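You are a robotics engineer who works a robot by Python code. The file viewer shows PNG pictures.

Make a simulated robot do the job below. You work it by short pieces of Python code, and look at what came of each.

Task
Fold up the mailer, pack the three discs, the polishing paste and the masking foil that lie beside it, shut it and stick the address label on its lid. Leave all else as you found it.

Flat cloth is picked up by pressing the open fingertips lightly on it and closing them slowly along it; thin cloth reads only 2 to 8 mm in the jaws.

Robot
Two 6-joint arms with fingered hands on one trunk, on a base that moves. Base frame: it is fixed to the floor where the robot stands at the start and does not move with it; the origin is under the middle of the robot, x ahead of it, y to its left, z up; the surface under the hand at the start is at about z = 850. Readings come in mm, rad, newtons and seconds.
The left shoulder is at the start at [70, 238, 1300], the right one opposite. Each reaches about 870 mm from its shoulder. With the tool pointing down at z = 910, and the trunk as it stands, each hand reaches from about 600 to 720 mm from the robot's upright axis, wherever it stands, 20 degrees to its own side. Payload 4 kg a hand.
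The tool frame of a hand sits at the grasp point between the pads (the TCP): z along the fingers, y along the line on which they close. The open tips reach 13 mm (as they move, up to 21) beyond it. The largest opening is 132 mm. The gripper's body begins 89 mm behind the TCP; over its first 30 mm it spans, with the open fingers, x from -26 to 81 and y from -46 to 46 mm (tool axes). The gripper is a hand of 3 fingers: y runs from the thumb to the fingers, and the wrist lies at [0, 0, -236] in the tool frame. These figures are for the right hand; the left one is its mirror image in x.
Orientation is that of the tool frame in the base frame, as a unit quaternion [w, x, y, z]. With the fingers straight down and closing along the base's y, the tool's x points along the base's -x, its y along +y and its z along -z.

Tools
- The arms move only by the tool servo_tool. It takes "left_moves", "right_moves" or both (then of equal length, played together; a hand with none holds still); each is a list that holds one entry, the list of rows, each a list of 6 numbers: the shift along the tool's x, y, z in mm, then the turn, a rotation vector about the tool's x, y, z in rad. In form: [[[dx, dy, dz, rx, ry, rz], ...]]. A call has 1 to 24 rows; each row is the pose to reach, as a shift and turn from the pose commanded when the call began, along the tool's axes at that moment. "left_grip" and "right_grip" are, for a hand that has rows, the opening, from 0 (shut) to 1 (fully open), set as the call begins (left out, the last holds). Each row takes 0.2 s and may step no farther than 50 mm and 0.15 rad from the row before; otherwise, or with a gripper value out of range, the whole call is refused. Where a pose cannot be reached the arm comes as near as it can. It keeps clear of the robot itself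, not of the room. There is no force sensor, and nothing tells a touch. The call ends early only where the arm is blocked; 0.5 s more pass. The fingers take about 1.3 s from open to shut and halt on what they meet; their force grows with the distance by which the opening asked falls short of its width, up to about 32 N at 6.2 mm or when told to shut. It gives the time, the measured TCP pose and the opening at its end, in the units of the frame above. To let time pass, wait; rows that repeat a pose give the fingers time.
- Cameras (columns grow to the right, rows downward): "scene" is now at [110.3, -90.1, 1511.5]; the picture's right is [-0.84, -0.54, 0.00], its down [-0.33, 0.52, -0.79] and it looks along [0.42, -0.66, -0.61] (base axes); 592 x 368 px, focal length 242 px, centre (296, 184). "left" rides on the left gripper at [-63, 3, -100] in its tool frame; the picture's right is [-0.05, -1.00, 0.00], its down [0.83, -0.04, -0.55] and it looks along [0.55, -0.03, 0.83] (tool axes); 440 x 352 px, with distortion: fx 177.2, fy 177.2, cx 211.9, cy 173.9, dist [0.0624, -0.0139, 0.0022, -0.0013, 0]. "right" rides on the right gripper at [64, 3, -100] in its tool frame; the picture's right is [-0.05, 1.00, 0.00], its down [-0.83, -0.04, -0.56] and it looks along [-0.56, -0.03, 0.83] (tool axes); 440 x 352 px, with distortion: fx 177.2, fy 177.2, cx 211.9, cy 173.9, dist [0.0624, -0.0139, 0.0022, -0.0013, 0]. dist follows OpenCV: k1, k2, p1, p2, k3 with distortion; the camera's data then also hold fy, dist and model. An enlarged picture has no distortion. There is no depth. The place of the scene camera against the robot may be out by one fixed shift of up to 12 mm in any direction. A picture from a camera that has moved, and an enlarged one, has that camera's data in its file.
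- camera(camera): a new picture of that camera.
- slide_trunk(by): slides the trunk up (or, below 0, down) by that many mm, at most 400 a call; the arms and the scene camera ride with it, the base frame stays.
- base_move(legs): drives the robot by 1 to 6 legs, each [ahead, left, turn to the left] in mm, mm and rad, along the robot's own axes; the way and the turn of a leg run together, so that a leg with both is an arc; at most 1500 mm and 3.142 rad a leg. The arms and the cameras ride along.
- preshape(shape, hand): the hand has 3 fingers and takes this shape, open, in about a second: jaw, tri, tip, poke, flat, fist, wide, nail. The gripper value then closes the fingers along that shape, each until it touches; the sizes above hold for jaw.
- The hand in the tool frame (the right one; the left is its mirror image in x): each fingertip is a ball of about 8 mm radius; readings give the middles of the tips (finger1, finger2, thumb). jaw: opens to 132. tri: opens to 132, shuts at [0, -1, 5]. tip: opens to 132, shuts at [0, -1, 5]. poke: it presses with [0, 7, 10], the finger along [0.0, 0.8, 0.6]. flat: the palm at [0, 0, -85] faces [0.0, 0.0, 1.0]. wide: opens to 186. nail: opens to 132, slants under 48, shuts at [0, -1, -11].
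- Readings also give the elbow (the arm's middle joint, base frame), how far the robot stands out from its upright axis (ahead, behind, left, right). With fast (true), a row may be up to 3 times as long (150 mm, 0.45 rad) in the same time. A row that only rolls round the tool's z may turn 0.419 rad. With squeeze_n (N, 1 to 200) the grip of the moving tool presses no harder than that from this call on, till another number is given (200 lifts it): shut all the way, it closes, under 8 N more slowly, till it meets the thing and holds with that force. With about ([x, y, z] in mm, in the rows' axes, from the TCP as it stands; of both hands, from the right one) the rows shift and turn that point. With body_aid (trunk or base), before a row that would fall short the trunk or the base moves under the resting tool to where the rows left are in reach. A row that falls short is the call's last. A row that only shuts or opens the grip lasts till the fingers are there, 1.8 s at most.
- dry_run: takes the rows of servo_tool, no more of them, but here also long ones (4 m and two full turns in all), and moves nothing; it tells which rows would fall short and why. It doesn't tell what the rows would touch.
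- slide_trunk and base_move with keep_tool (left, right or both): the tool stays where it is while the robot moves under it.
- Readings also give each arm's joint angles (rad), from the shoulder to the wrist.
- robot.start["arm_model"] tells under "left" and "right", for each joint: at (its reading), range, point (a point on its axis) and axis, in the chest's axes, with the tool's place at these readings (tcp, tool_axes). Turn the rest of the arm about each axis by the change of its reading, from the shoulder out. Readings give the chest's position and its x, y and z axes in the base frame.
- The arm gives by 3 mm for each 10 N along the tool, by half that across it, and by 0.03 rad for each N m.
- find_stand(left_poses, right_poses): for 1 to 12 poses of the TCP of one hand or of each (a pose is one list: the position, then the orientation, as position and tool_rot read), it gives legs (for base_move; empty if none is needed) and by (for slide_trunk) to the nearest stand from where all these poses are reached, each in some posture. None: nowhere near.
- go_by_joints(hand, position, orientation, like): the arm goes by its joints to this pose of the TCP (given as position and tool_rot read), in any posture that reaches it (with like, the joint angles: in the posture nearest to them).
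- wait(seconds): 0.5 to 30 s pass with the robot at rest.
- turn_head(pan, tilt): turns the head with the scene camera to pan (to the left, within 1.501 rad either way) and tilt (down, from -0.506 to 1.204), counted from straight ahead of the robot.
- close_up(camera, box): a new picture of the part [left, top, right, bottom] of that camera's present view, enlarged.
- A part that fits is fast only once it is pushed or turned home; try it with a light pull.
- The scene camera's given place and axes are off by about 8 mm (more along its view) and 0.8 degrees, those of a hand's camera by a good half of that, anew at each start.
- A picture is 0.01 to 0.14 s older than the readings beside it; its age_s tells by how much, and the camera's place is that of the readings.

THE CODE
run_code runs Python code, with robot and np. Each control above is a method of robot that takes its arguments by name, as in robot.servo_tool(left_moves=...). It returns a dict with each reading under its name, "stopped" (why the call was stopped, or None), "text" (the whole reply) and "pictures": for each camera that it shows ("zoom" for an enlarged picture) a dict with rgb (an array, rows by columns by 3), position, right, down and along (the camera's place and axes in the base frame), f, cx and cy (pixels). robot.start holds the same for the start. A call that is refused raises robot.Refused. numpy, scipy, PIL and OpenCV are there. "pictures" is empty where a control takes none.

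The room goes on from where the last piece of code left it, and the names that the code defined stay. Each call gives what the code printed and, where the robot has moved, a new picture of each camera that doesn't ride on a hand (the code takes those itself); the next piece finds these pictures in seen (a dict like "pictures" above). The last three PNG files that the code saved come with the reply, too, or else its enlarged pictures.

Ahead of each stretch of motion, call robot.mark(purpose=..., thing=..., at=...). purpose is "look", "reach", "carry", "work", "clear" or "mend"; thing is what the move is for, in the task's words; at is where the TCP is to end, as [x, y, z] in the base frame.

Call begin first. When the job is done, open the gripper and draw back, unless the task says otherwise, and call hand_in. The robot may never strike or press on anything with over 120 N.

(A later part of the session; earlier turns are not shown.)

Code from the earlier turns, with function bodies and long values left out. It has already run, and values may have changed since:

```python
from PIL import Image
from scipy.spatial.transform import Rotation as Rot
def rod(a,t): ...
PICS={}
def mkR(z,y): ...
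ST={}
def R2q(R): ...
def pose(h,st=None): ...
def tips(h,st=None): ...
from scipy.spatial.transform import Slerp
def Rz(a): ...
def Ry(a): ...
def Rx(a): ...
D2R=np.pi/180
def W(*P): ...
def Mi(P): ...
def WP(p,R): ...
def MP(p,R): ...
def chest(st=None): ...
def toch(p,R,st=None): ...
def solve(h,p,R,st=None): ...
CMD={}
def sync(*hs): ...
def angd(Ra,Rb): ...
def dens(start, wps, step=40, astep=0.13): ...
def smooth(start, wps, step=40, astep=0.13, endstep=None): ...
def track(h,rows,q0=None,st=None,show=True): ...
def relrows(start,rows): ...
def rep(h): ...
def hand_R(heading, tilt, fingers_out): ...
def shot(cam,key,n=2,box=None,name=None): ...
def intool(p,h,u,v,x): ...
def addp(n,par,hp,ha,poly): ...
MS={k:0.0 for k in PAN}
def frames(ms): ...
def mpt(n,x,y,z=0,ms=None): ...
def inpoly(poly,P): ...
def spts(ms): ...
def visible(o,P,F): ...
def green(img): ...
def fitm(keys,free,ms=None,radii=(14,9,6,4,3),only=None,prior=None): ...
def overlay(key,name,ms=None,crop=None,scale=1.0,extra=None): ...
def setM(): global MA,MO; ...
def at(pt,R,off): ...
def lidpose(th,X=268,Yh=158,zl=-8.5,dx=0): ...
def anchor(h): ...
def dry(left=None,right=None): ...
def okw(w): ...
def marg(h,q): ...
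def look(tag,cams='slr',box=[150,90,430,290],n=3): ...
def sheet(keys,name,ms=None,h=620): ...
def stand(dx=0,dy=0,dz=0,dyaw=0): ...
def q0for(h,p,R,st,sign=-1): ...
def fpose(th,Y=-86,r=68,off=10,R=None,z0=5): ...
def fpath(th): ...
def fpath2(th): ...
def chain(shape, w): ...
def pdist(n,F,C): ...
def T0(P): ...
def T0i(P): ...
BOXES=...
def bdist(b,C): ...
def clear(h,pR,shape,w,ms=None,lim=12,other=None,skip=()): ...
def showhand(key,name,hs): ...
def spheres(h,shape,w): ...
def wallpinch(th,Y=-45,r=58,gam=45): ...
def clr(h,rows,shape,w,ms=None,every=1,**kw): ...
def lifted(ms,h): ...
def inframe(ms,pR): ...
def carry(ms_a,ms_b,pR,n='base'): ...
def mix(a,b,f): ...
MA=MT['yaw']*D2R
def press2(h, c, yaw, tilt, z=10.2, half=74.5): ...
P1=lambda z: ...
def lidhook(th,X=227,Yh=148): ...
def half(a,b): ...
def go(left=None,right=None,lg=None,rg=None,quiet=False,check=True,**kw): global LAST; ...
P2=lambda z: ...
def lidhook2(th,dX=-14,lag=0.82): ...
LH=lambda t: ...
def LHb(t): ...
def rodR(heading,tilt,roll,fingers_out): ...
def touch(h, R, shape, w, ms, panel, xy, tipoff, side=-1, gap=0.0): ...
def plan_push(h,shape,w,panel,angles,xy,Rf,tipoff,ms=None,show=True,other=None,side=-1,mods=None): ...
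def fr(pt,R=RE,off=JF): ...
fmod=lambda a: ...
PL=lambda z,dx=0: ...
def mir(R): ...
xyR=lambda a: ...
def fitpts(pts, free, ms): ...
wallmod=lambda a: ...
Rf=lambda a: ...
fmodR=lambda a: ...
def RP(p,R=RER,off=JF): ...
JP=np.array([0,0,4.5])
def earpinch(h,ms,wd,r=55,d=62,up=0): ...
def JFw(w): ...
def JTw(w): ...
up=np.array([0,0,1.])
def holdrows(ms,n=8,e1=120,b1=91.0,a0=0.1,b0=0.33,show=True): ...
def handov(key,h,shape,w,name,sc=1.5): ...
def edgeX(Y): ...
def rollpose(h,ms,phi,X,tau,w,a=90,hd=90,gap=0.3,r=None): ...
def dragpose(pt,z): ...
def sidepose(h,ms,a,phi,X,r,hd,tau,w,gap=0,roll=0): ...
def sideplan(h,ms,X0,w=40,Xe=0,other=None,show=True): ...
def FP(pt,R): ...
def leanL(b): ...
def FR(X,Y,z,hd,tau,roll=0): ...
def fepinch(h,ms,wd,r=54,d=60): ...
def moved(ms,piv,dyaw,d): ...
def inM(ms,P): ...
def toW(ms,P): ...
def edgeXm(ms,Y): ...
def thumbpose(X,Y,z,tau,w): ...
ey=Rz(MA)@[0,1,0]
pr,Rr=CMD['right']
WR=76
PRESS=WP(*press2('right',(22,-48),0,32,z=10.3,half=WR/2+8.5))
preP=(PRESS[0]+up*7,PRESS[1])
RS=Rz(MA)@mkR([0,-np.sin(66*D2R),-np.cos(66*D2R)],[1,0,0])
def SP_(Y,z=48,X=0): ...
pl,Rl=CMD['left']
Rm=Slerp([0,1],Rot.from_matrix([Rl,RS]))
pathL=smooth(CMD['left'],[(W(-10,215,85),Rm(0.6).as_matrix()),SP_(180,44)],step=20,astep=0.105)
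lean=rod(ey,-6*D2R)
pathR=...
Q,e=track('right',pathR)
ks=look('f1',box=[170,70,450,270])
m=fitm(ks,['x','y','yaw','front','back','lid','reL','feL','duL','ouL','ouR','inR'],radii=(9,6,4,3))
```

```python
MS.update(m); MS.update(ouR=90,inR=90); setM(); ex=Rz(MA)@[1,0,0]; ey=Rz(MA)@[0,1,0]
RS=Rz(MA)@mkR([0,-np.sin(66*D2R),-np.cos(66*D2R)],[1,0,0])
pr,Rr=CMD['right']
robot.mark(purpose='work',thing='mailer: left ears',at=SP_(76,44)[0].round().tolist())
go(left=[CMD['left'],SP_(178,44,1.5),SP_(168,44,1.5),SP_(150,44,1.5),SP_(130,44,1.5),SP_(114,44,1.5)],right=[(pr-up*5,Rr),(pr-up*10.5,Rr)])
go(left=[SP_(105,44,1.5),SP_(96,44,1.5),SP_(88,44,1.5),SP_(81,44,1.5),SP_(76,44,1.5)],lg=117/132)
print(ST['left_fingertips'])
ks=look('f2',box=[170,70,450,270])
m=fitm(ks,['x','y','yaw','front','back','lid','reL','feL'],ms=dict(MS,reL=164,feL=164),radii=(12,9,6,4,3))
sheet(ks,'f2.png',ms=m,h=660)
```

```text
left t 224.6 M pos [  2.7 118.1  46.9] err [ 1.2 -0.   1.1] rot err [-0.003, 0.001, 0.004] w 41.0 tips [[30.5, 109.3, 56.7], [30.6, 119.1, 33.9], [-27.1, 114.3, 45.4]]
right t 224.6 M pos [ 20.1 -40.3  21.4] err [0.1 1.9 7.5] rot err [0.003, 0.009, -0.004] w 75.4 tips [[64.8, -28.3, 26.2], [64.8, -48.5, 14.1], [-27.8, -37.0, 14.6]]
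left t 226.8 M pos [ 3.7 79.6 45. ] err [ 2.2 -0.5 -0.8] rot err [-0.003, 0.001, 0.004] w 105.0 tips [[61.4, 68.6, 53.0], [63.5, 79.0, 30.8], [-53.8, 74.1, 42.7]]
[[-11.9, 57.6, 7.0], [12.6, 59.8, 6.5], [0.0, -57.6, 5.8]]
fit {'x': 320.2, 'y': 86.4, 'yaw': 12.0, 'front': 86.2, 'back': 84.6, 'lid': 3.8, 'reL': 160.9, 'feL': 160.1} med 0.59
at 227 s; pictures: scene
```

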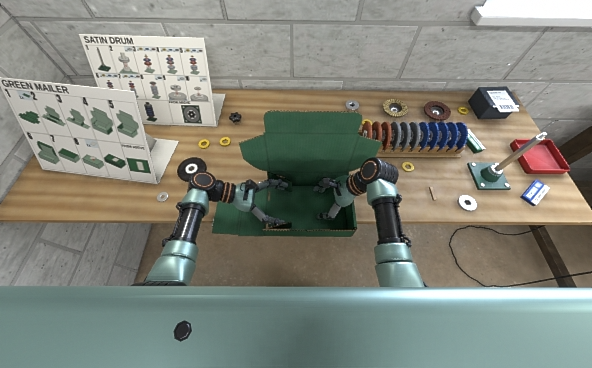

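View /workdir/runs/start0/f2.png

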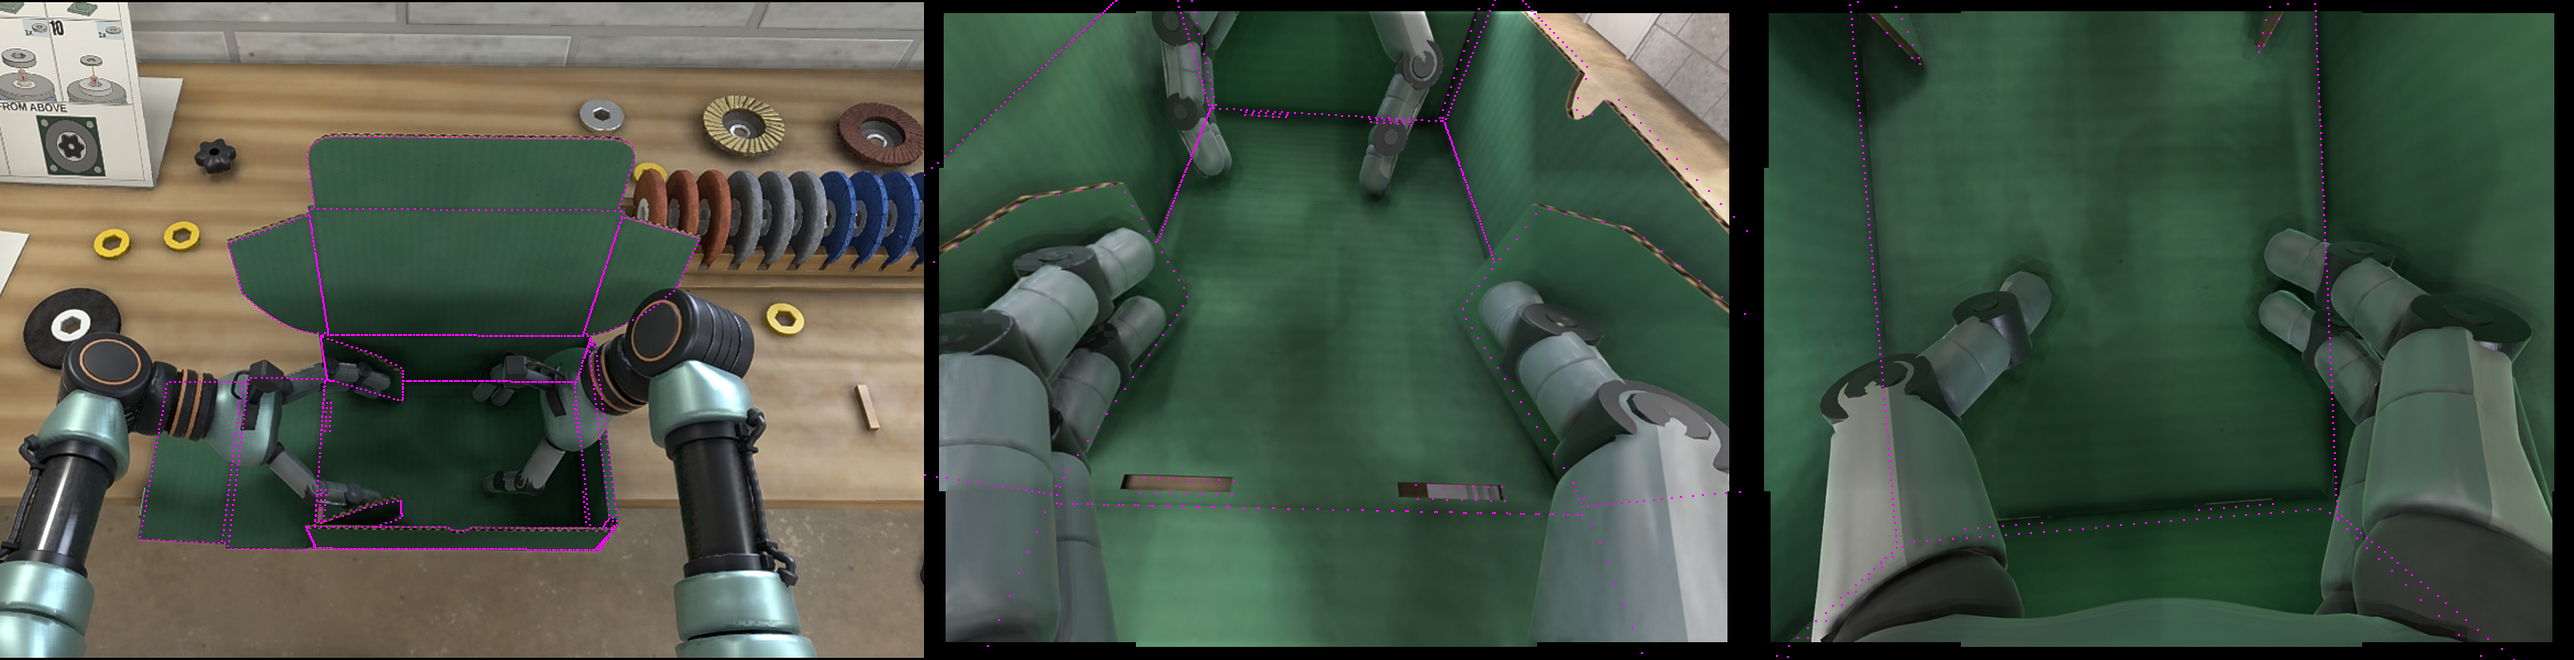

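```python
MS.update(m); setM(); ex=Rz(MA)@[1,0,0]; ey=Rz(MA)@[0,1,0]
RS=CMD['left'][1]
pr,Rr=CMD['right']
P2_=WP(*press2('right',(21,-35),0,31,z=10.0,half=46.2))
rowsR=[(pr+up*6,Rr),(pr+up*11+ey*4,Rr),(P2_[0]+up*7,P2_[1]),(P2_[0]+up*1,P2_[1]),(P2_[0]-up*3.5,P2_[1])]
Q,e=track('right',rowsR); print(Mi(pr),Mi(P2_[0])); print(clear('right',P2_,'jaw',76,MS,lim=25)[:5], clear('right',pose('right'),'jaw',76,MS,lim=25)[:5])
```

```text
right rows 5 err 0.0 min margin 0.01 at 2 [ 0.07 -0.13  0.    1.56  0.42 -1.56 -0.  ] max step 0.04 end [ 0.07 -0.12  0.    1.52  0.42 -1.53 -0.02]
[ 19.22 -40.01  13.9 ] [ 20.47 -32.07  17.05]
[(-0.6, 'thtip', 'base'), (1.5, 'thtip', 'table'), (9.1, 'blk', 'riR'), (9.7, 'blk', 'ouR'), (9.9, 'blk', 'inR')] [(4.0, 'f2tip', 'base'), (6.1, 'f2tip', 'table'), (12.1, 'blk', 'riR'), (12.5, 'blk', 'ouR'), (14.5, 'blk', 'inR')]
at 227 s; pictures: none, as the robot has not moved
```

```python
m=fitm(ks,['x','y','z','yaw','roll','pitch','front','back','lid','reL','feL','ouL'],radii=(12,9,6,4,3))
sheet(ks,'f2.png',ms=m,h=660)
Rp,tp=frames(m)['base']; print(((tips('right')-tp)@Rp).round(1)); print(ST['right_fingertips'],ST['right_joint angles'],ST['chest position'])
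shot('left','Lz',6,box=[150,0,310,130]); a=PICS['Lz']['rgb'].astype(float); Image.fromarray((255*(a/255)**0.6).astype(np.uint8)).save('z2.png')
```

```text
fit {'x': 320.7, 'y': 86.4, 'z': 849.7, 'yaw': 12.0, 'roll': -0.0, 'pitch': 0.7, 'front': 86.7, 'back': 83.5, 'lid': 4.4, 'reL': 160.7, 'feL': 158.5, 'ouL': 5.6} med 0.56
[[ 63.5 -26.8  25.7]
 [ 66.3 -46.3  13.4]
 [-28.4 -35.2  15.8]]
[[11.5, 44.8, 5.1], [-11.6, 47.3, 5.3], [0.2, -47.3, 3.8]] [0.058, -0.098, 0.0, 1.564, 0.463, -1.548, 0.01] [-109.7, 34.0, 1400.0]
at 227 s; pictures: z2.png
```

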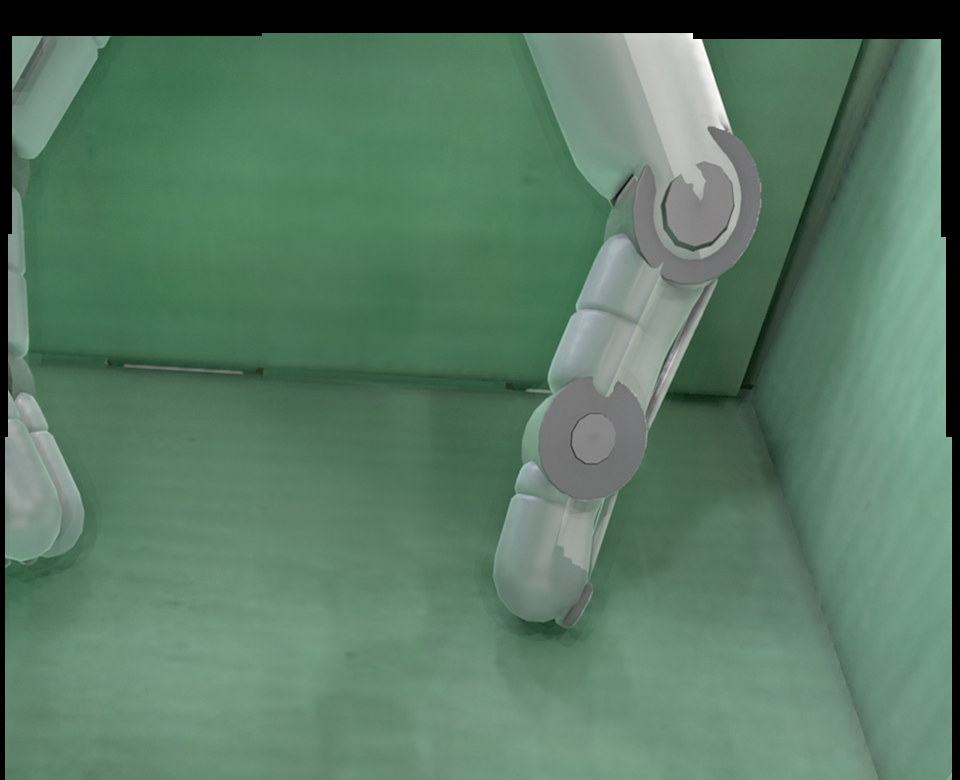

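```python
MS.update(x=320.4,y=86.6,yaw=12.0,z=851.4,roll=0,pitch=0,ouL=1.5,reL=80,feL=80,front=86,back=84.3,lid=4.4); setM(); ex=Rz(MA)@[1,0,0]; ey=Rz(MA)@[0,1,0]
X0=edgeXm(MS,290)-28; print(X0)
KEYL=[(0,0,X0,60,74,66,13),(7,0,X0,60,74,66,13),(15,0,X0,58,75,66,13),(24,0,X0+1,53,76,66,12),(33,2,X0+3,47,78,66,10),(42,5,-56,42,80,65,7),(51,7,-42,40,82,64,4),(60,8,-26,40,84,62,2)]
LA=[]
for k in KEYL:
    pR,mm,who,d=sidepose('left',MS,*k[:6],40,roll=k[6]); LA.append((pR,mm))
    print(k[:2],who,round(d),'F',Mi(pR[0]+pR[1]@JFw(40)).round().tolist(),'T',Mi(pR[0]+pR[1]@JTw(40)).round().tolist(),clear('left',pR,'jaw',40,mm,lim=12,skip=('inL',))[:3])
R1_=LA[0][0][1]; pU=(LA[0][0][0]-up*7,R1_); fU=Mi(pU[0]+R1_@JFw(40))
outL=[SP_(Y,44,2.5) for Y in (88,104,122,140,158,178)]
Rm=Slerp([0,1],Rot.from_matrix([RS,R1_]))
def TP(pt,R): return (W(pt),R)
pathL=smooth(outL[-1],[TP((-10,235,68),Rm(0.25).as_matrix()),TP((-55,300,66),Rm(0.7).as_matrix()),FP((fU[0]-12,326,22),Rm(0.95).as_matrix()),FP((fU[0]-9,322,fU[2]+12),R1_),FP((fU[0]-5,304,fU[2]),R1_),pU],step=22,astep=0.13)
for i,pp in enumerate(pathL):
    w=max(40,117-30*0.2*i); print(i,round(w),Mi(pp[0]+pp[1]@JFw(40)).round(),clear('left',pp,'jaw',w,MS,lim=12)[:3])
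Q,e=track('left',outL+pathL+[x[0] for x in LA])
```

```text
-66.52417355462876
(0, 0) f2m 30 F [-67.0, 279.0, -29.0] T [-61.0, 305.0, -80.0] [(-8.8, 'blk', 'table')]
(7, 0) f2m 25 F [-67.0, 281.0, -6.0] T [-61.0, 307.0, -57.0] [(-7.7, 'f2tip', 'table')]
(15, 0) f2d 21 F [-67.0, 278.0, 17.0] T [-60.0, 303.0, -33.0] [(-2.2, 'thtip', 'table')]
(24, 0) f2m 19 F [-66.0, 268.0, 40.0] T [-60.0, 293.0, -11.0] [(-3.4, 'thtip', 'table')]
(33, 2) f1m 15 F [-64.0, 252.0, 63.0] T [-59.0, 277.0, 11.0] [(4.0, 'thtip', 'table')]
(42, 5) f1tip 10 F [-56.0, 233.0, 83.0] T [-53.0, 258.0, 32.0] []
(51, 7) f1tip 10 F [-42.0, 217.0, 96.0] T [-42.0, 243.0, 45.0] []
(60, 8) f1tip 10 F [-26.0, 201.0, 109.0] T [-27.0, 228.0, 59.0] []
0 117 [ 28. 194.  57.] []
1 111 [ 24. 209.  68.] []
2 105 [ 18. 223.  75.] []
3 99 [ 11. 234.  79.] []
4 93 [  3. 244.  81.] []
5 87 [ -7. 254.  84.] []
6 81 [-18. 263.  86.] []
7 75 [-29. 272.  87.] []
8 69 [-39. 282.  88.] []
9 63 [-51. 294.  84.] []
10 57 [-61. 307.  70.] []
11 51 [-69. 317.  53.] []
12 45 [-76. 325.  34.] []
13 40 [-79. 326.  12.] [(9.9, 'f2tip', 'table')]
14 40 [-77. 324.  -9.] [(2.0, 'f2tip', 'table')]
15 40 [-74. 319. -29.] [(-4.6, 'blk', 'table')]
16 40 [-71. 300. -36.] [(-10.8, 'blk', 'table')]
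17 40 [-67. 279. -36.] [(-14.3, 'blk', 'table'), (7.1, 'f2m', 'inL')]
left rows 32 err 0.0 min margin 0.21 at 0 [ 0.11  0.07  0.    1.24  1.22 -1.52 -0.2 ] max step 0.18 end [-0.09  0.43  0.    1.55  1.52 -1.44 -1.65]
at 227 s; pictures: none, as the robot has not moved
```

```python
print(T0(W(edgeXm(MS,280),280,0)),T0(W(edgeXm(MS,400),400,0)))
BOXES['table']=([-134,-930,-30],[480,1100,0])
bad=[]
for i,pp in enumerate(pathL[12:]+[x[0] for x in LA]):
    c_=clear('left',pp,'jaw',40,MS,lim=12,skip=('inL','ouL','riL')); bad+= [c for c in c_ if c[0]<4]
    print(i,c_[:2])
assert not bad
pr,Rr=CMD['right']
robot.mark(purpose='clear',thing='mailer: left ears',at=outL[-1][0].round().tolist())
go(left=outL,right=[(pr+up*3.5,Rr)],quiet=True)
robot.mark(purpose='reach',thing='mailer: left side wall',at=pU[0].round().tolist())
go(left=pathL,lg=40/132); rep('right'); print(ST['left_fingertips'])
ks=look('f3',box=[170,70,450,270])
m=fitm(ks,['x','y','yaw','front','back','lid','reL','feL','duL','ouL'],radii=(9,6,4,3))
sheet(ks,'f3.png',ms=m,h=660)
```

```text
[-134.16  253.18    0.  ] [-130.68  373.13    0.  ]
0 []
1 []
2 []
3 [(9.6, 'blk', 'table')]
4 [(5.2, 'blk', 'table')]
5 [(1.6, 'blk', 'table')]
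6 [(3.2, 'blk', 'table')]
7 [(8.3, 'f2tip', 'table')]
8 []
9 []
10 []
11 []
12 []
13 []
Traceback (most recent call last):
  File "code159", line 7, in <module>
    assert not bad
           ^^^^^^^
AssertionError
at 227 s; pictures: none, as the robot has not moved
```

View /workdir/runs/start0/f3.png

```text
The path /workdir/runs/start0/f3.png does not exist. Please provide a valid path.
```

```python
KEYL=[(0,0,X0,60,70,66,14),(7,0,X0,60,71,66,14),(15,0,X0,58,73,66,13),(24,0,X0+1,53,75,66,12),(33,2,X0+3,47,78,66,10),(42,5,-56,42,80,65,7),(51,7,-42,40,82,64,4),(60,8,-26,40,84,62,2)]
LA=[sidepose('left',MS,*k[:6],40,roll=k[6])[:2] for k in KEYL]
R1_=LA[0][0][1]; pU=(LA[0][0][0]-up*7,R1_); fU=Mi(pU[0]+R1_@JFw(40)); Rm=Slerp([0,1],Rot.from_matrix([RS,R1_]))
pathL=smooth(outL[-1],[TP((-10,235,68),Rm(0.25).as_matrix()),TP((-55,300,66),Rm(0.7).as_matrix()),FP((fU[0]-14,326,22),Rm(0.95).as_matrix()),FP((fU[0]-11,322,fU[2]+12),R1_),FP((fU[0]-6,304,fU[2]),R1_),pU],step=22,astep=0.13)
bad=[]
for i,pp in enumerate(pathL[12:]+[x[0] for x in LA]):
    c_=clear('left',pp,'jaw',40,MS,lim=12,skip=('inL','ouL','riL')); bad+= [c for c in c_ if c[0]<5]
assert not bad, bad
pr,Rr=CMD['right']
robot.mark(purpose='clear',thing='mailer: left ears',at=outL[-1][0].round().tolist())
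go(left=outL,right=[(pr+up*3.5,Rr)],quiet=True)
robot.mark(purpose='reach',thing='mailer: left side wall',at=pU[0].round().tolist())
go(left=pathL,lg=40/132); rep('right'); print(ST['left_fingertips'])
ks=look('f3',box=[170,70,450,270])
m=fitm(ks,['x','y','yaw','front','back','lid','reL','feL','duL','ouL'],radii=(9,6,4,3))
sheet(ks,'f3.png',ms=m,h=660)
```

```text
left t 233.8 M pos [-66.3 296.1 -61.9] err [-1.   0.2 -1.9] rot err [-0.004, -0.001, 0.002] w 39.8 tips [[-78.6, 275.9, -41.5], [-56.1, 282.7, -36.8], [-62.6, 305.8, -88.8]]
right t 233.8 M pos [ 20.5 -39.6  20.7] err [1.6 0.5 3.3] rot err [0.0, 0.01, -0.004] w 75.2 tips [[65.3, -28.1, 25.4], [66.2, -48.0, 12.7], [-26.4, -36.5, 14.5]]
[[-12.0, 28.3, 5.3], [11.9, 27.4, 4.6], [-0.1, -28.6, 3.6]]
fit {'x': 320.5, 'y': 87.9, 'yaw': 11.7, 'front': 85.2, 'back': 84.5, 'lid': 4.2, 'reL': 87.7, 'feL': 88.0, 'duL': 7.0, 'ouL': 0.6} med 0.55
at 234 s; pictures: scene
```

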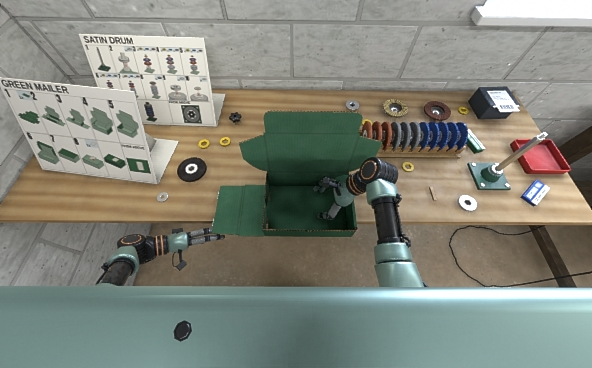

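View /workdir/runs/start0/f3.png

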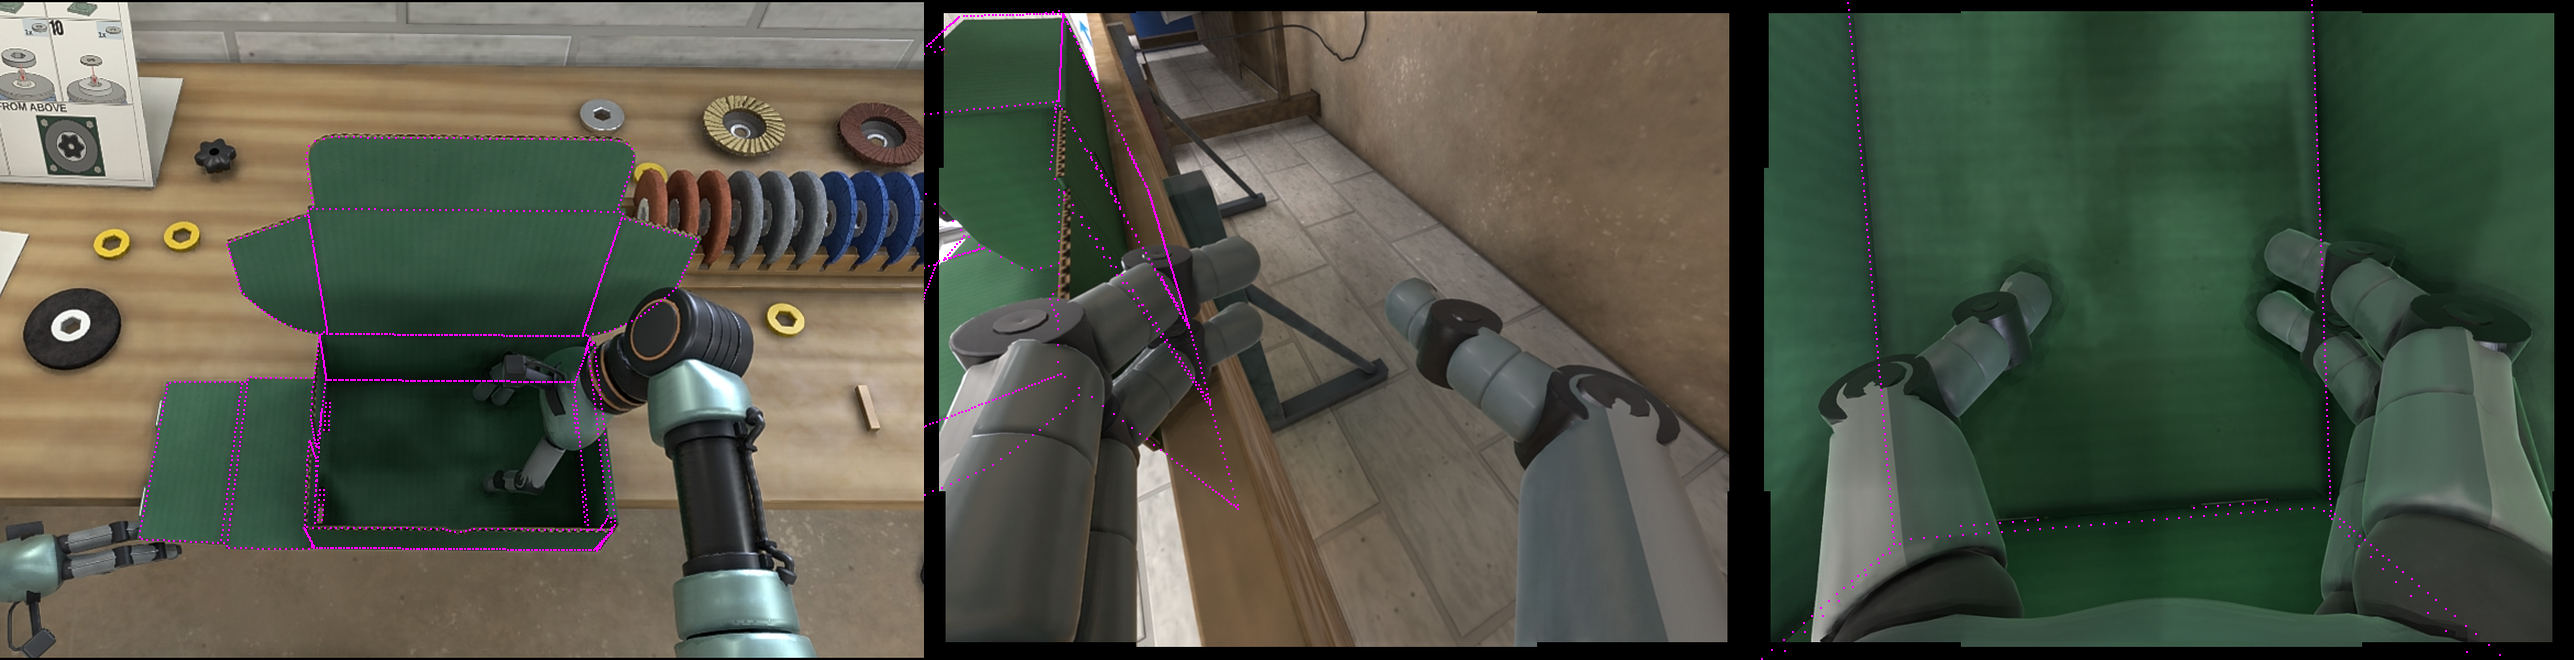

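```python
MS.update(m); MS.update(y=87.4,yaw=11.8); setM(); ex=Rz(MA)@[1,0,0]; ey=Rz(MA)@[0,1,0]
LA=[sidepose('left',MS,*k[:6],40,roll=k[6])[:2] for k in KEYL]
robot.mark(purpose='work',thing='mailer: left side wall',at=LA[-1][0][0].round().tolist())
go(left=[x[0] for x in LA]); rep('right')
ks=look('f4',box=[170,70,450,270])
m=fitm(ks,['x','y','yaw','front','back','lid','reL','feL','duL','ouL','inL','roll'],ms=LA[-1][1],radii=(14,9,6,4,3))
sheet(ks,'f4.png',ms=m,h=660)
Rp,tp=frames(m)['duL']; print('inner corner vs dust flap',((mpt('inL',84,296,ms=m)-tp)@Rp).round(1))
```

```text
left t 236.0 M pos [-25.7 217.8  83.3] err [ 1.2 -0.5 -2.4] rot err [0.001, 0.001, 0.004] w 39.9 tips [[-36.6, 198.7, 105.4], [-12.9, 201.9, 105.7], [-25.9, 228.0, 56.4]]
right t 236.0 M pos [ 20.8 -40.4  20.8] err [2.  0.5 3.4] rot err [0.001, 0.015, -0.002] w 75.4 tips [[65.6, -28.6, 25.3], [66.5, -48.6, 12.5], [-25.5, -37.3, 13.6]]
fit {'x': 320.1, 'y': 87.7, 'yaw': 12.1, 'front': 88.0, 'back': 84.2, 'lid': 4.4, 'reL': 89.7, 'feL': 87.3, 'duL': 6.5, 'ouL': 56.1, 'inL': 12.9, 'roll': 0.3} med 0.52
inner corner vs dust flap [234.8 204.7   6.2]
at 236 s; pictures: scene
```

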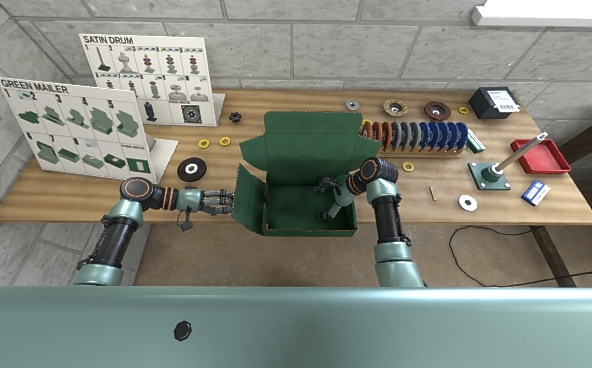

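View /workdir/runs/start0/f4.png

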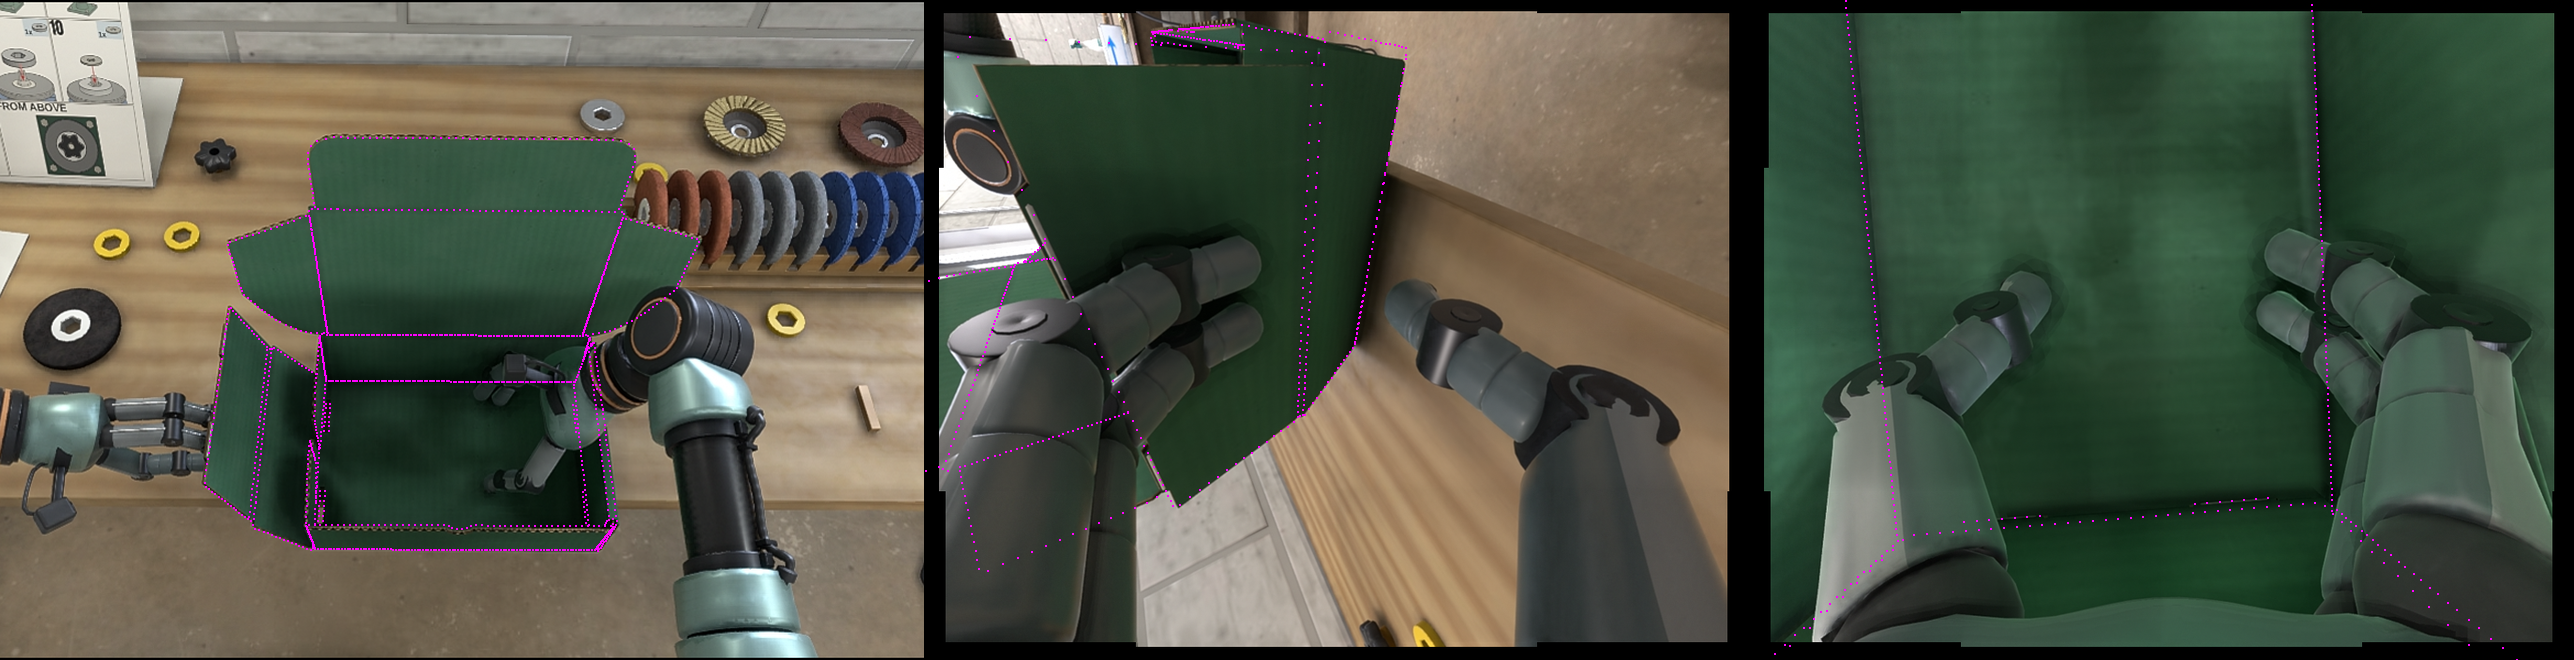

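```python
MS.update(m); MS.update(roll=0,front=86,yaw=11.9); setM(); ex=Rz(MA)@[1,0,0]; ey=Rz(MA)@[0,1,0]
LB=[]
for a,phi,X,r_,hd,tau in [(67,10,-14,40,85,60),(75,10,-4,40,86,58),(83,11,3,40,87,55),(90,13,7,40,88,52),(91,27,9,39,89,48),(91,42,11,38,89,44),(91,57,12,37,89,39),(91,72,13,36,89,35)]:
    pR,mm,who,d=sidepose('left',MS,a,phi,X,r_,hd,tau,40); LB.append((pR,mm))
    print(a,phi,who,round(d),Mi(pR[0]+pR[1]@JFw(40)).round(),Mi(pR[0]+pR[1]@JTw(40)).round(),clear('left',pR,'jaw',40,mm,lim=10,skip=('inL',),other=(CMD['right'],'jaw',76))[:3])
LC=[]
for phi,tau in [(86,31),(100,28),(113,27),(125,27),(135,27),(143,27)]:
    pR,mm,r_=rollpose('left',MS,phi,14,tau,40,a=90.5,gap=-1); LC.append((pR,mm))
    print(phi,'r %.0f'%r_,Mi(pR[0]+pR[1]@JFw(40)).round(),Mi(pR[0]+pR[1]@JTw(40)).round(),clear('left',pR,'jaw',40,mm,lim=10,other=(CMD['right'],'jaw',76))[:4])
Q,e=track('left',[x[0] for x in LB+LC]); print(Q[:,1].round(2))
```

```text
67 10 f1tip 10 [-14. 186. 117.] [-17. 215.  68.] []
75 10 f1tip 10 [ -4. 169. 123.] [ -6. 200.  75.] []
83 11 f1tip 10 [  3. 151. 127.] [  1. 184.  80.] []
90 13 f1tip 10 [  7. 134. 128.] [  6. 169.  83.] []
91 27 f1tip 9 [  9. 121. 126.] [  8. 159.  84.] []
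91 42 f1tip 9 [ 11. 111. 121.] [ 10. 152.  82.] []
91 57 f1tip 9 [ 12. 103. 114.] [ 11. 148.  78.] [(5.3, 'thtip', 'ouL'), (5.7, 'thtip', 'riL'), (9.8, 'thtip', 'reL')]
91 72 f1tip 9 [ 13.  97. 106.] [ 12. 144.  73.] [(1.5, 'thtip', 'ouL'), (4.4, 'thtip', 'riL'), (4.6, 'thtip', 'reL')]
86 r 36 [14. 93. 97.] [ 14. 142.  68.] [(-0.4, 'thtip', 'ouL'), (0.2, 'f1tip', 'inL'), (1.5, 'thtip', 'reL'), (6.5, 'thd', 'riL')]
100 r 35 [14. 92. 88.] [ 14. 142.  62.] [(-0.5, 'thtip', 'ouL'), (0.2, 'f1tip', 'inL'), (1.5, 'thtip', 'reL')]
113 r 35 [14. 92. 79.] [ 14. 142.  54.] [(-0.5, 'thtip', 'ouL'), (0.2, 'f1tip', 'inL'), (1.5, 'thtip', 'reL')]
125 r 37 [14. 92. 70.] [ 14. 142.  45.] [(-0.6, 'thtip', 'ouL'), (0.1, 'f2tip', 'inL'), (1.5, 'thtip', 'reL')]
135 r 41 [14. 92. 61.] [ 14. 143.  36.] [(-0.7, 'thtip', 'ouL'), (0.1, 'f1tip', 'inL'), (1.5, 'thtip', 'reL')]
143 r 46 [14. 92. 52.] [ 14. 143.  26.] [(-0.8, 'thtip', 'ouL'), (0.1, 'f2tip', 'inL'), (1.5, 'thtip', 'reL')]
left rows 14 err 0.0 min margin -0.02 at 10 [ 0.11 -0.16  0.    1.69  0.31 -1.78 -1.49] max step 0.16 end [ 0.1  -0.15  0.    1.62  0.32 -1.7  -1.51]
[ 0.39  0.33  0.27  0.2   0.14  0.07 -0.   -0.06 -0.12 -0.15 -0.16 -0.16 -0.16 -0.15]
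at 236 s; pictures: none, as the robot has not moved
```

```python
LC=[rollpose('left',MS,phi,14,tau,40,a=90.5,gap=-1)[:2] for phi,tau in [(86,32),(100,29.5),(113,29),(125,29),(135,29)]]
Q,e=track('left',[x[0] for x in LB+LC])
robot.mark(purpose='work',thing='mailer: left inner wall',at=LC[2][0][0].round().tolist())
go(left=[x[0] for x in LB+LC[:3]]); rep('right')
ks=look('f5',box=[170,70,450,270])
m=fitm(ks,['x','y','yaw','front','back','lid','ouL','inL','roll'],ms=LC[2][1],radii=(14,9,6,4,3))
sheet(ks,'f5.png',ms=m,h=660)
```

```text
left rows 13 err 0.0 min margin 0.00 at 10 [ 0.1  -0.14  0.    1.69  0.38 -1.77 -1.48] max step 0.16 end [ 0.1  -0.13  0.    1.64  0.38 -1.72 -1.5 ]
left t 238.7 M pos [ 15.6 118.5  72.8] err [ 1.6 -1.1  2.9] rot err [-0.009, -0.004, -0.002] w 42.6 tips [[3.6, 89.2, 82.8], [27.5, 90.1, 82.8], [15.6, 141.6, 55.6]]
right t 238.7 M pos [ 20.8 -40.9  20.7] err [1.7 0.4 3.3] rot err [0.001, 0.008, -0.004] w 75.7 tips [[65.6, -29.3, 25.5], [66.5, -49.2, 12.7], [-26.1, -37.5, 13.8]]
fit {'x': 320.3, 'y': 87.5, 'yaw': 11.9, 'front': 85.1, 'back': 84.3, 'lid': 4.7, 'ouL': 90.5, 'inL': 42.3, 'roll': 0.2} med 0.54
at 239 s; pictures: scene
```

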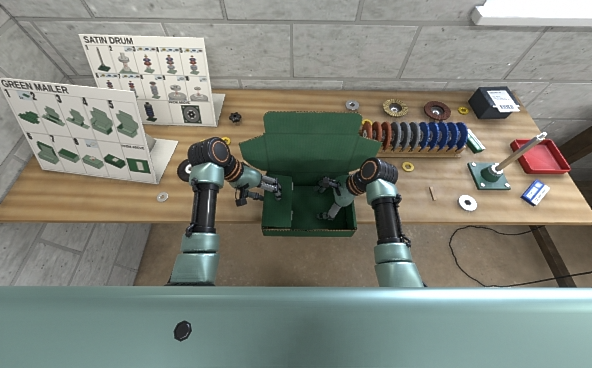

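View /workdir/runs/start0/f5.png

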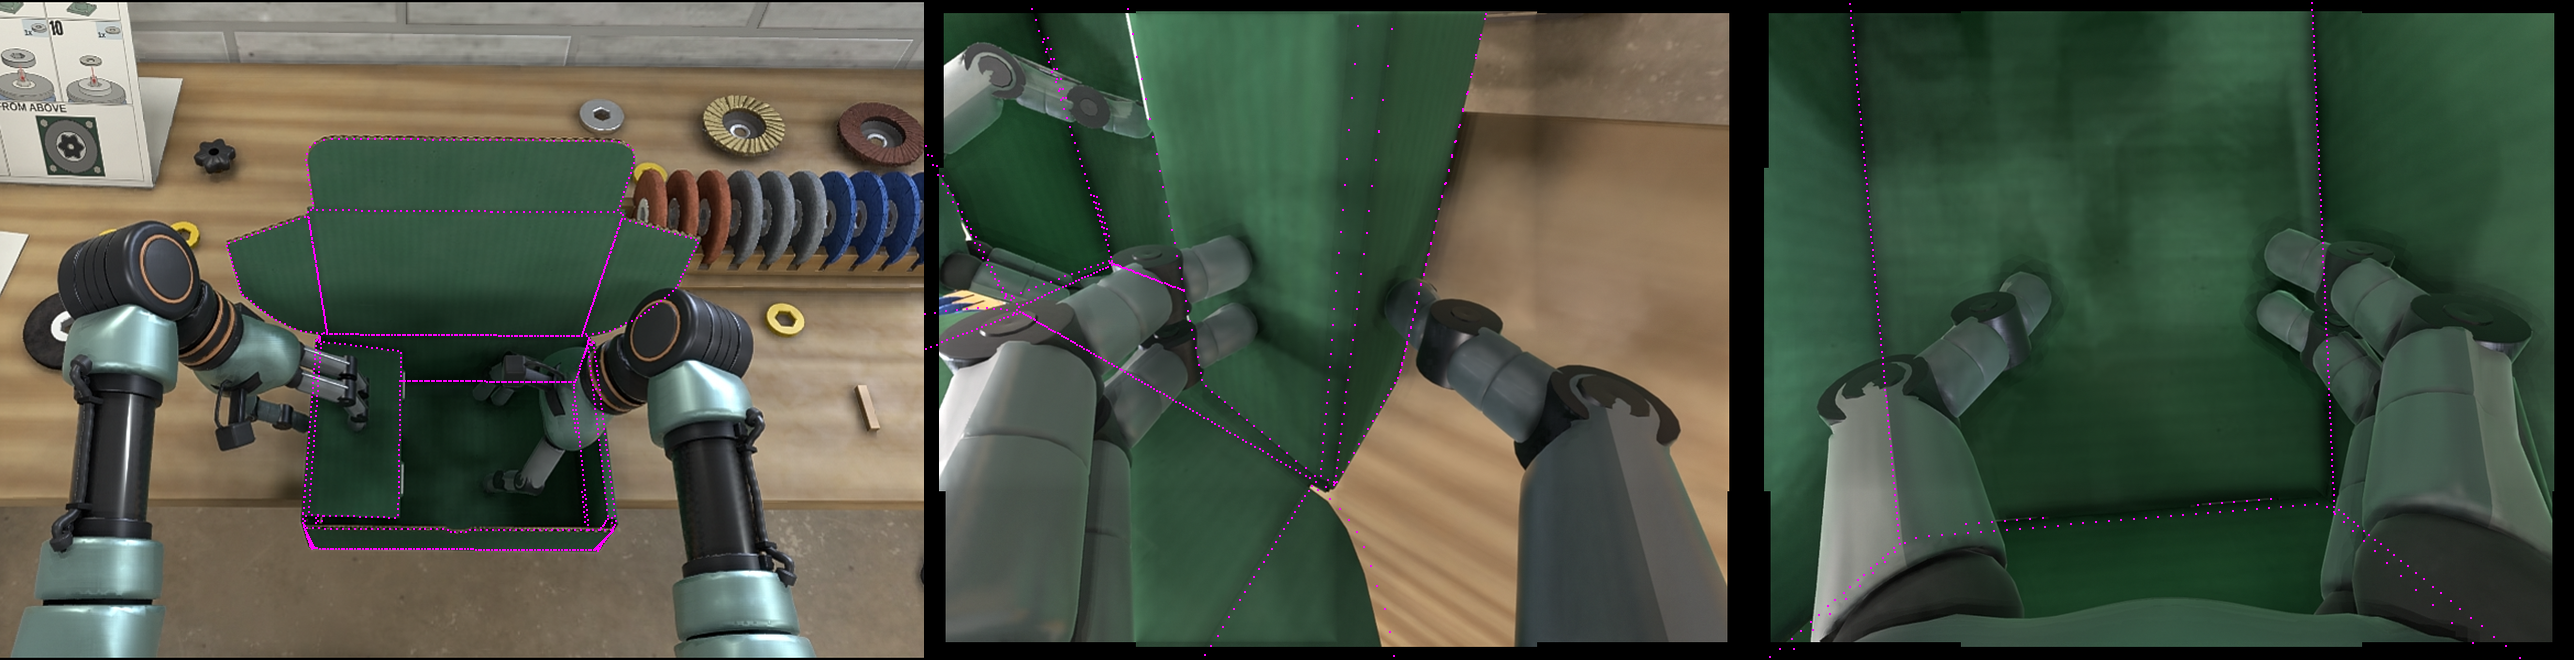

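```python
shot('scene','Sz',6,box=[250,165,310,245]); a=PICS['Sz']['rgb'].astype(float); Image.fromarray((255*(a/255)**0.6).astype(np.uint8)).resize((900,1200),Image.LANCZOS).save('z.png')
shot('right','Rz',3); a=PICS['Rz']['rgb'].astype(float); Image.fromarray((255*(a/255)**0.6).astype(np.uint8)).save('z1.png')
r=robot.camera(camera='right'); a=r['pictures']['right']['rgb'].astype(float); Image.fromarray((255*(a/255)**0.6).astype(np.uint8)).resize((1100,880),Image.LANCZOS).save('z1.png')
print(ST['left_fingertips'])
```

```text
[[-11.9, 30.5, 5.7], [11.9, 29.6, 5.3], [-0.1, -28.6, 3.6]]
at 239 s; pictures: z.png, z1.png
```

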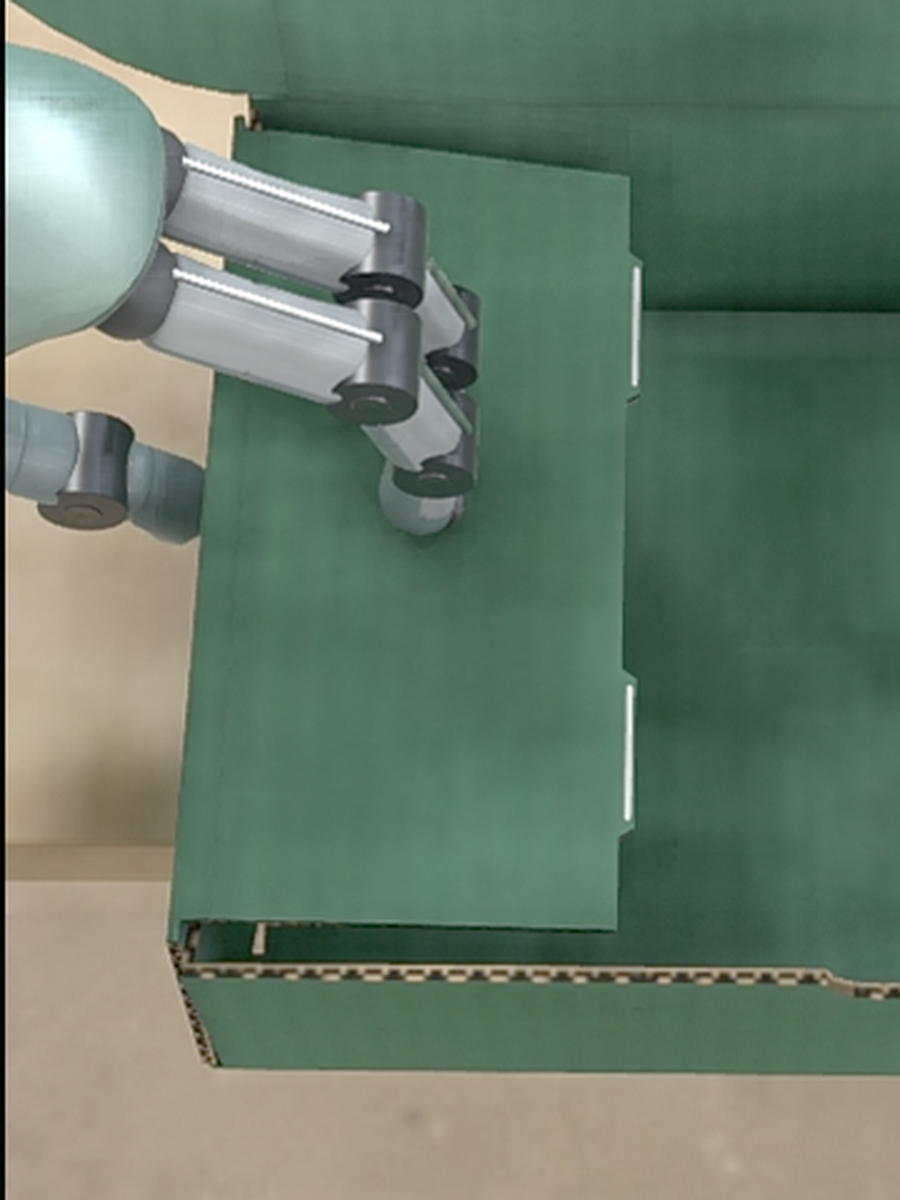

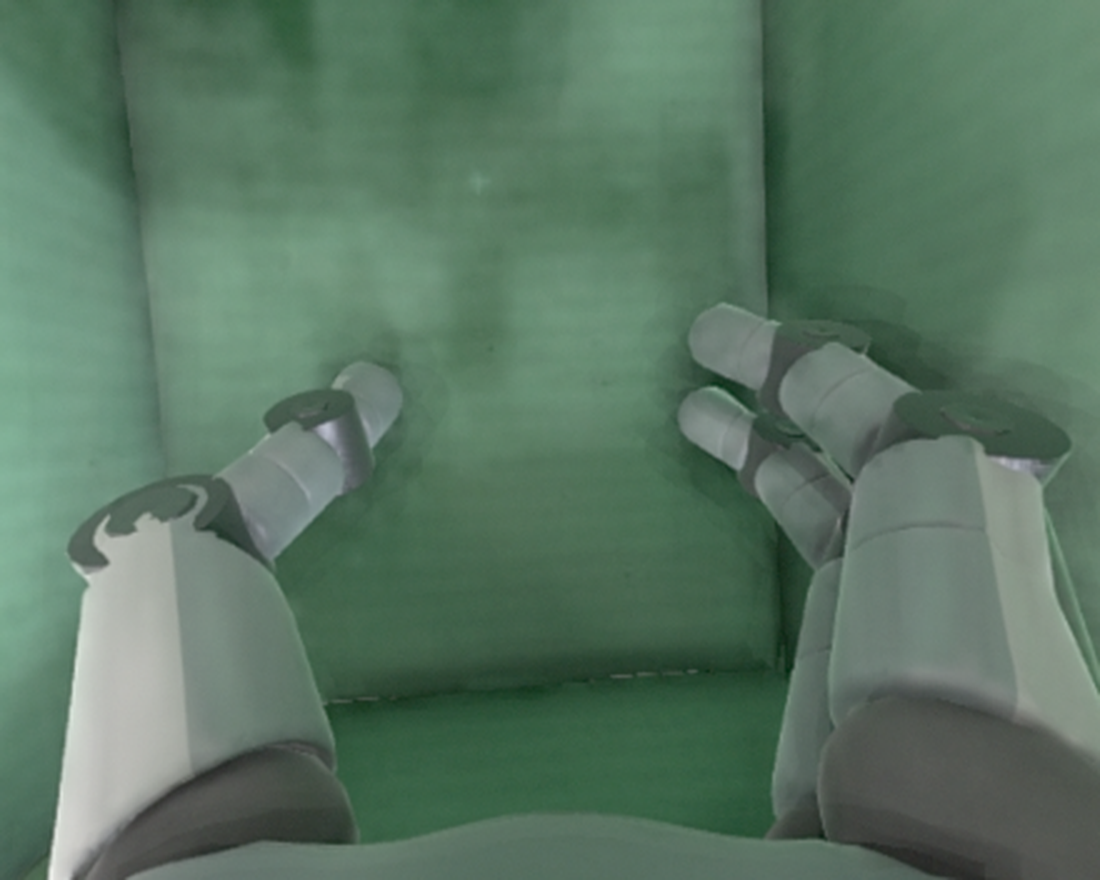

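```python
LC=[rollpose('left',MS,phi,14,tau,41,a=90.5,gap=-1)[:2] for phi,tau in [(123,29),(132,29),(139,29),(144,29)]]
print([Mi(x[0][0]+x[0][1]@JTw(41)).round() for x in LC])
Q,e=track('left',[x[0] for x in LC])
robot.mark(purpose='work',thing='mailer: left inner wall',at=LC[-1][0][0].round().tolist())
go(left=[x[0] for x in LC]); rep('right'); print(ST['left_fingertips'])
ks=look('f6',box=[170,70,450,270])
m=fitm(ks,['x','y','yaw','front','back','lid','ouL','inL','roll'],ms=dict(LC[-1][1],inL=62),radii=(14,9,6,4,3))
sheet(ks,'f6.png',ms=m,h=660)
print({k:v for k,v in ST.items() if 'stand' in k or 'base' in k or 'out' in k or 'ahead' in k})
print(LAST['text'])
```

```text
[array([ 14., 142.,  44.]), array([ 14., 143.,  36.]), array([ 14., 142.,  29.]), array([ 14., 142.,  22.])]
left rows 4 err 0.0 min margin 0.01 at 0 [ 0.11 -0.13  0.    1.66  0.38 -1.75 -1.49] max step 0.04 end [ 0.1  -0.12  0.    1.59  0.38 -1.68 -1.51]
left t 240.0 M pos [ 15.2 118.4  41.6] err [ 1.2 -0.8  1.4] rot err [-0.002, -0.002, -0.002] w 41.9 tips [[3.6, 89.0, 50.6], [27.0, 89.9, 51.4], [15.6, 141.1, 25.9]]
right t 240.0 M pos [ 20.4 -41.4  21. ] err [ 1.3 -0.1  3.6] rot err [0.002, 0.014, -0.003] w 76.5 tips [[65.2, -29.7, 25.6], [66.0, -49.7, 12.8], [-26.3, -38.2, 13.9]]
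[[-11.5, 30.1, 6.4], [11.9, 29.6, 5.3], [0.3, -27.5, 2.7]]
fit {'x': 320.9, 'y': 87.5, 'yaw': 11.9, 'front': 85.8, 'back': 85.4, 'lid': 3.8, 'ouL': 90.3, 'inL': 65.5, 'roll': 0.2} med 0.55
{"left joints allow a turn about the tool's z of": [1.396, -4.363], 'stands out': [522.0, 269.0, 299.0, 297.0]}
t: 240.0
left_position: [310.6, 206.7, 891.6]
left_tool_rot: [0.25, 0.963, 0.099, 0.027]
left_width: 41.9
left_shape: jaw
left_fingertips: [[-11.5, 30.1, 6.4], [11.9, 29.6, 5.3], [0.3, -27.5, 2.7]]
left_joint angles: [0.094, -0.12, 0.0, 1.611, 0.389, -1.688, -1.515]
left_elbow: [-21.6, 253.2, 1085.1]
right_position: [348.6, 51.4, 871.0]
right_tool_rot: [-0.194, 0.605, 0.746, 0.199]
right_width: 76.5
right_shape: jaw
right_fingertips: [[11.5, 44.8, 5.1], [-12.2, 45.2, 5.4], [-0.2, -47.1, 4.8]]
right_joint angles: [0.061, -0.099, 0.0, 1.562, 0.459, -1.55, 0.012]
right_elbow: [51.5, -143.7, 1082.9]
left joints allow a turn about the tool's z of: [1.396, -4.363]
trunk travel left (down, up): [-846.0, 94.0]
robot x, y, heading: [-109.5, 33.4, 0.213]
stands out: [522.0, 269.0, 299.0, 297.0]
chest position: [-109.1, 34.5, 1399.5]
chest axes: [[0.9781, 0.208, -0.0008], [-0.208, 0.9781, -0.0002], [0.0007, 0.0004, 1.0]]
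head pan, tilt: [0.0, 1.051]
at 240 s; pictures: scene
```

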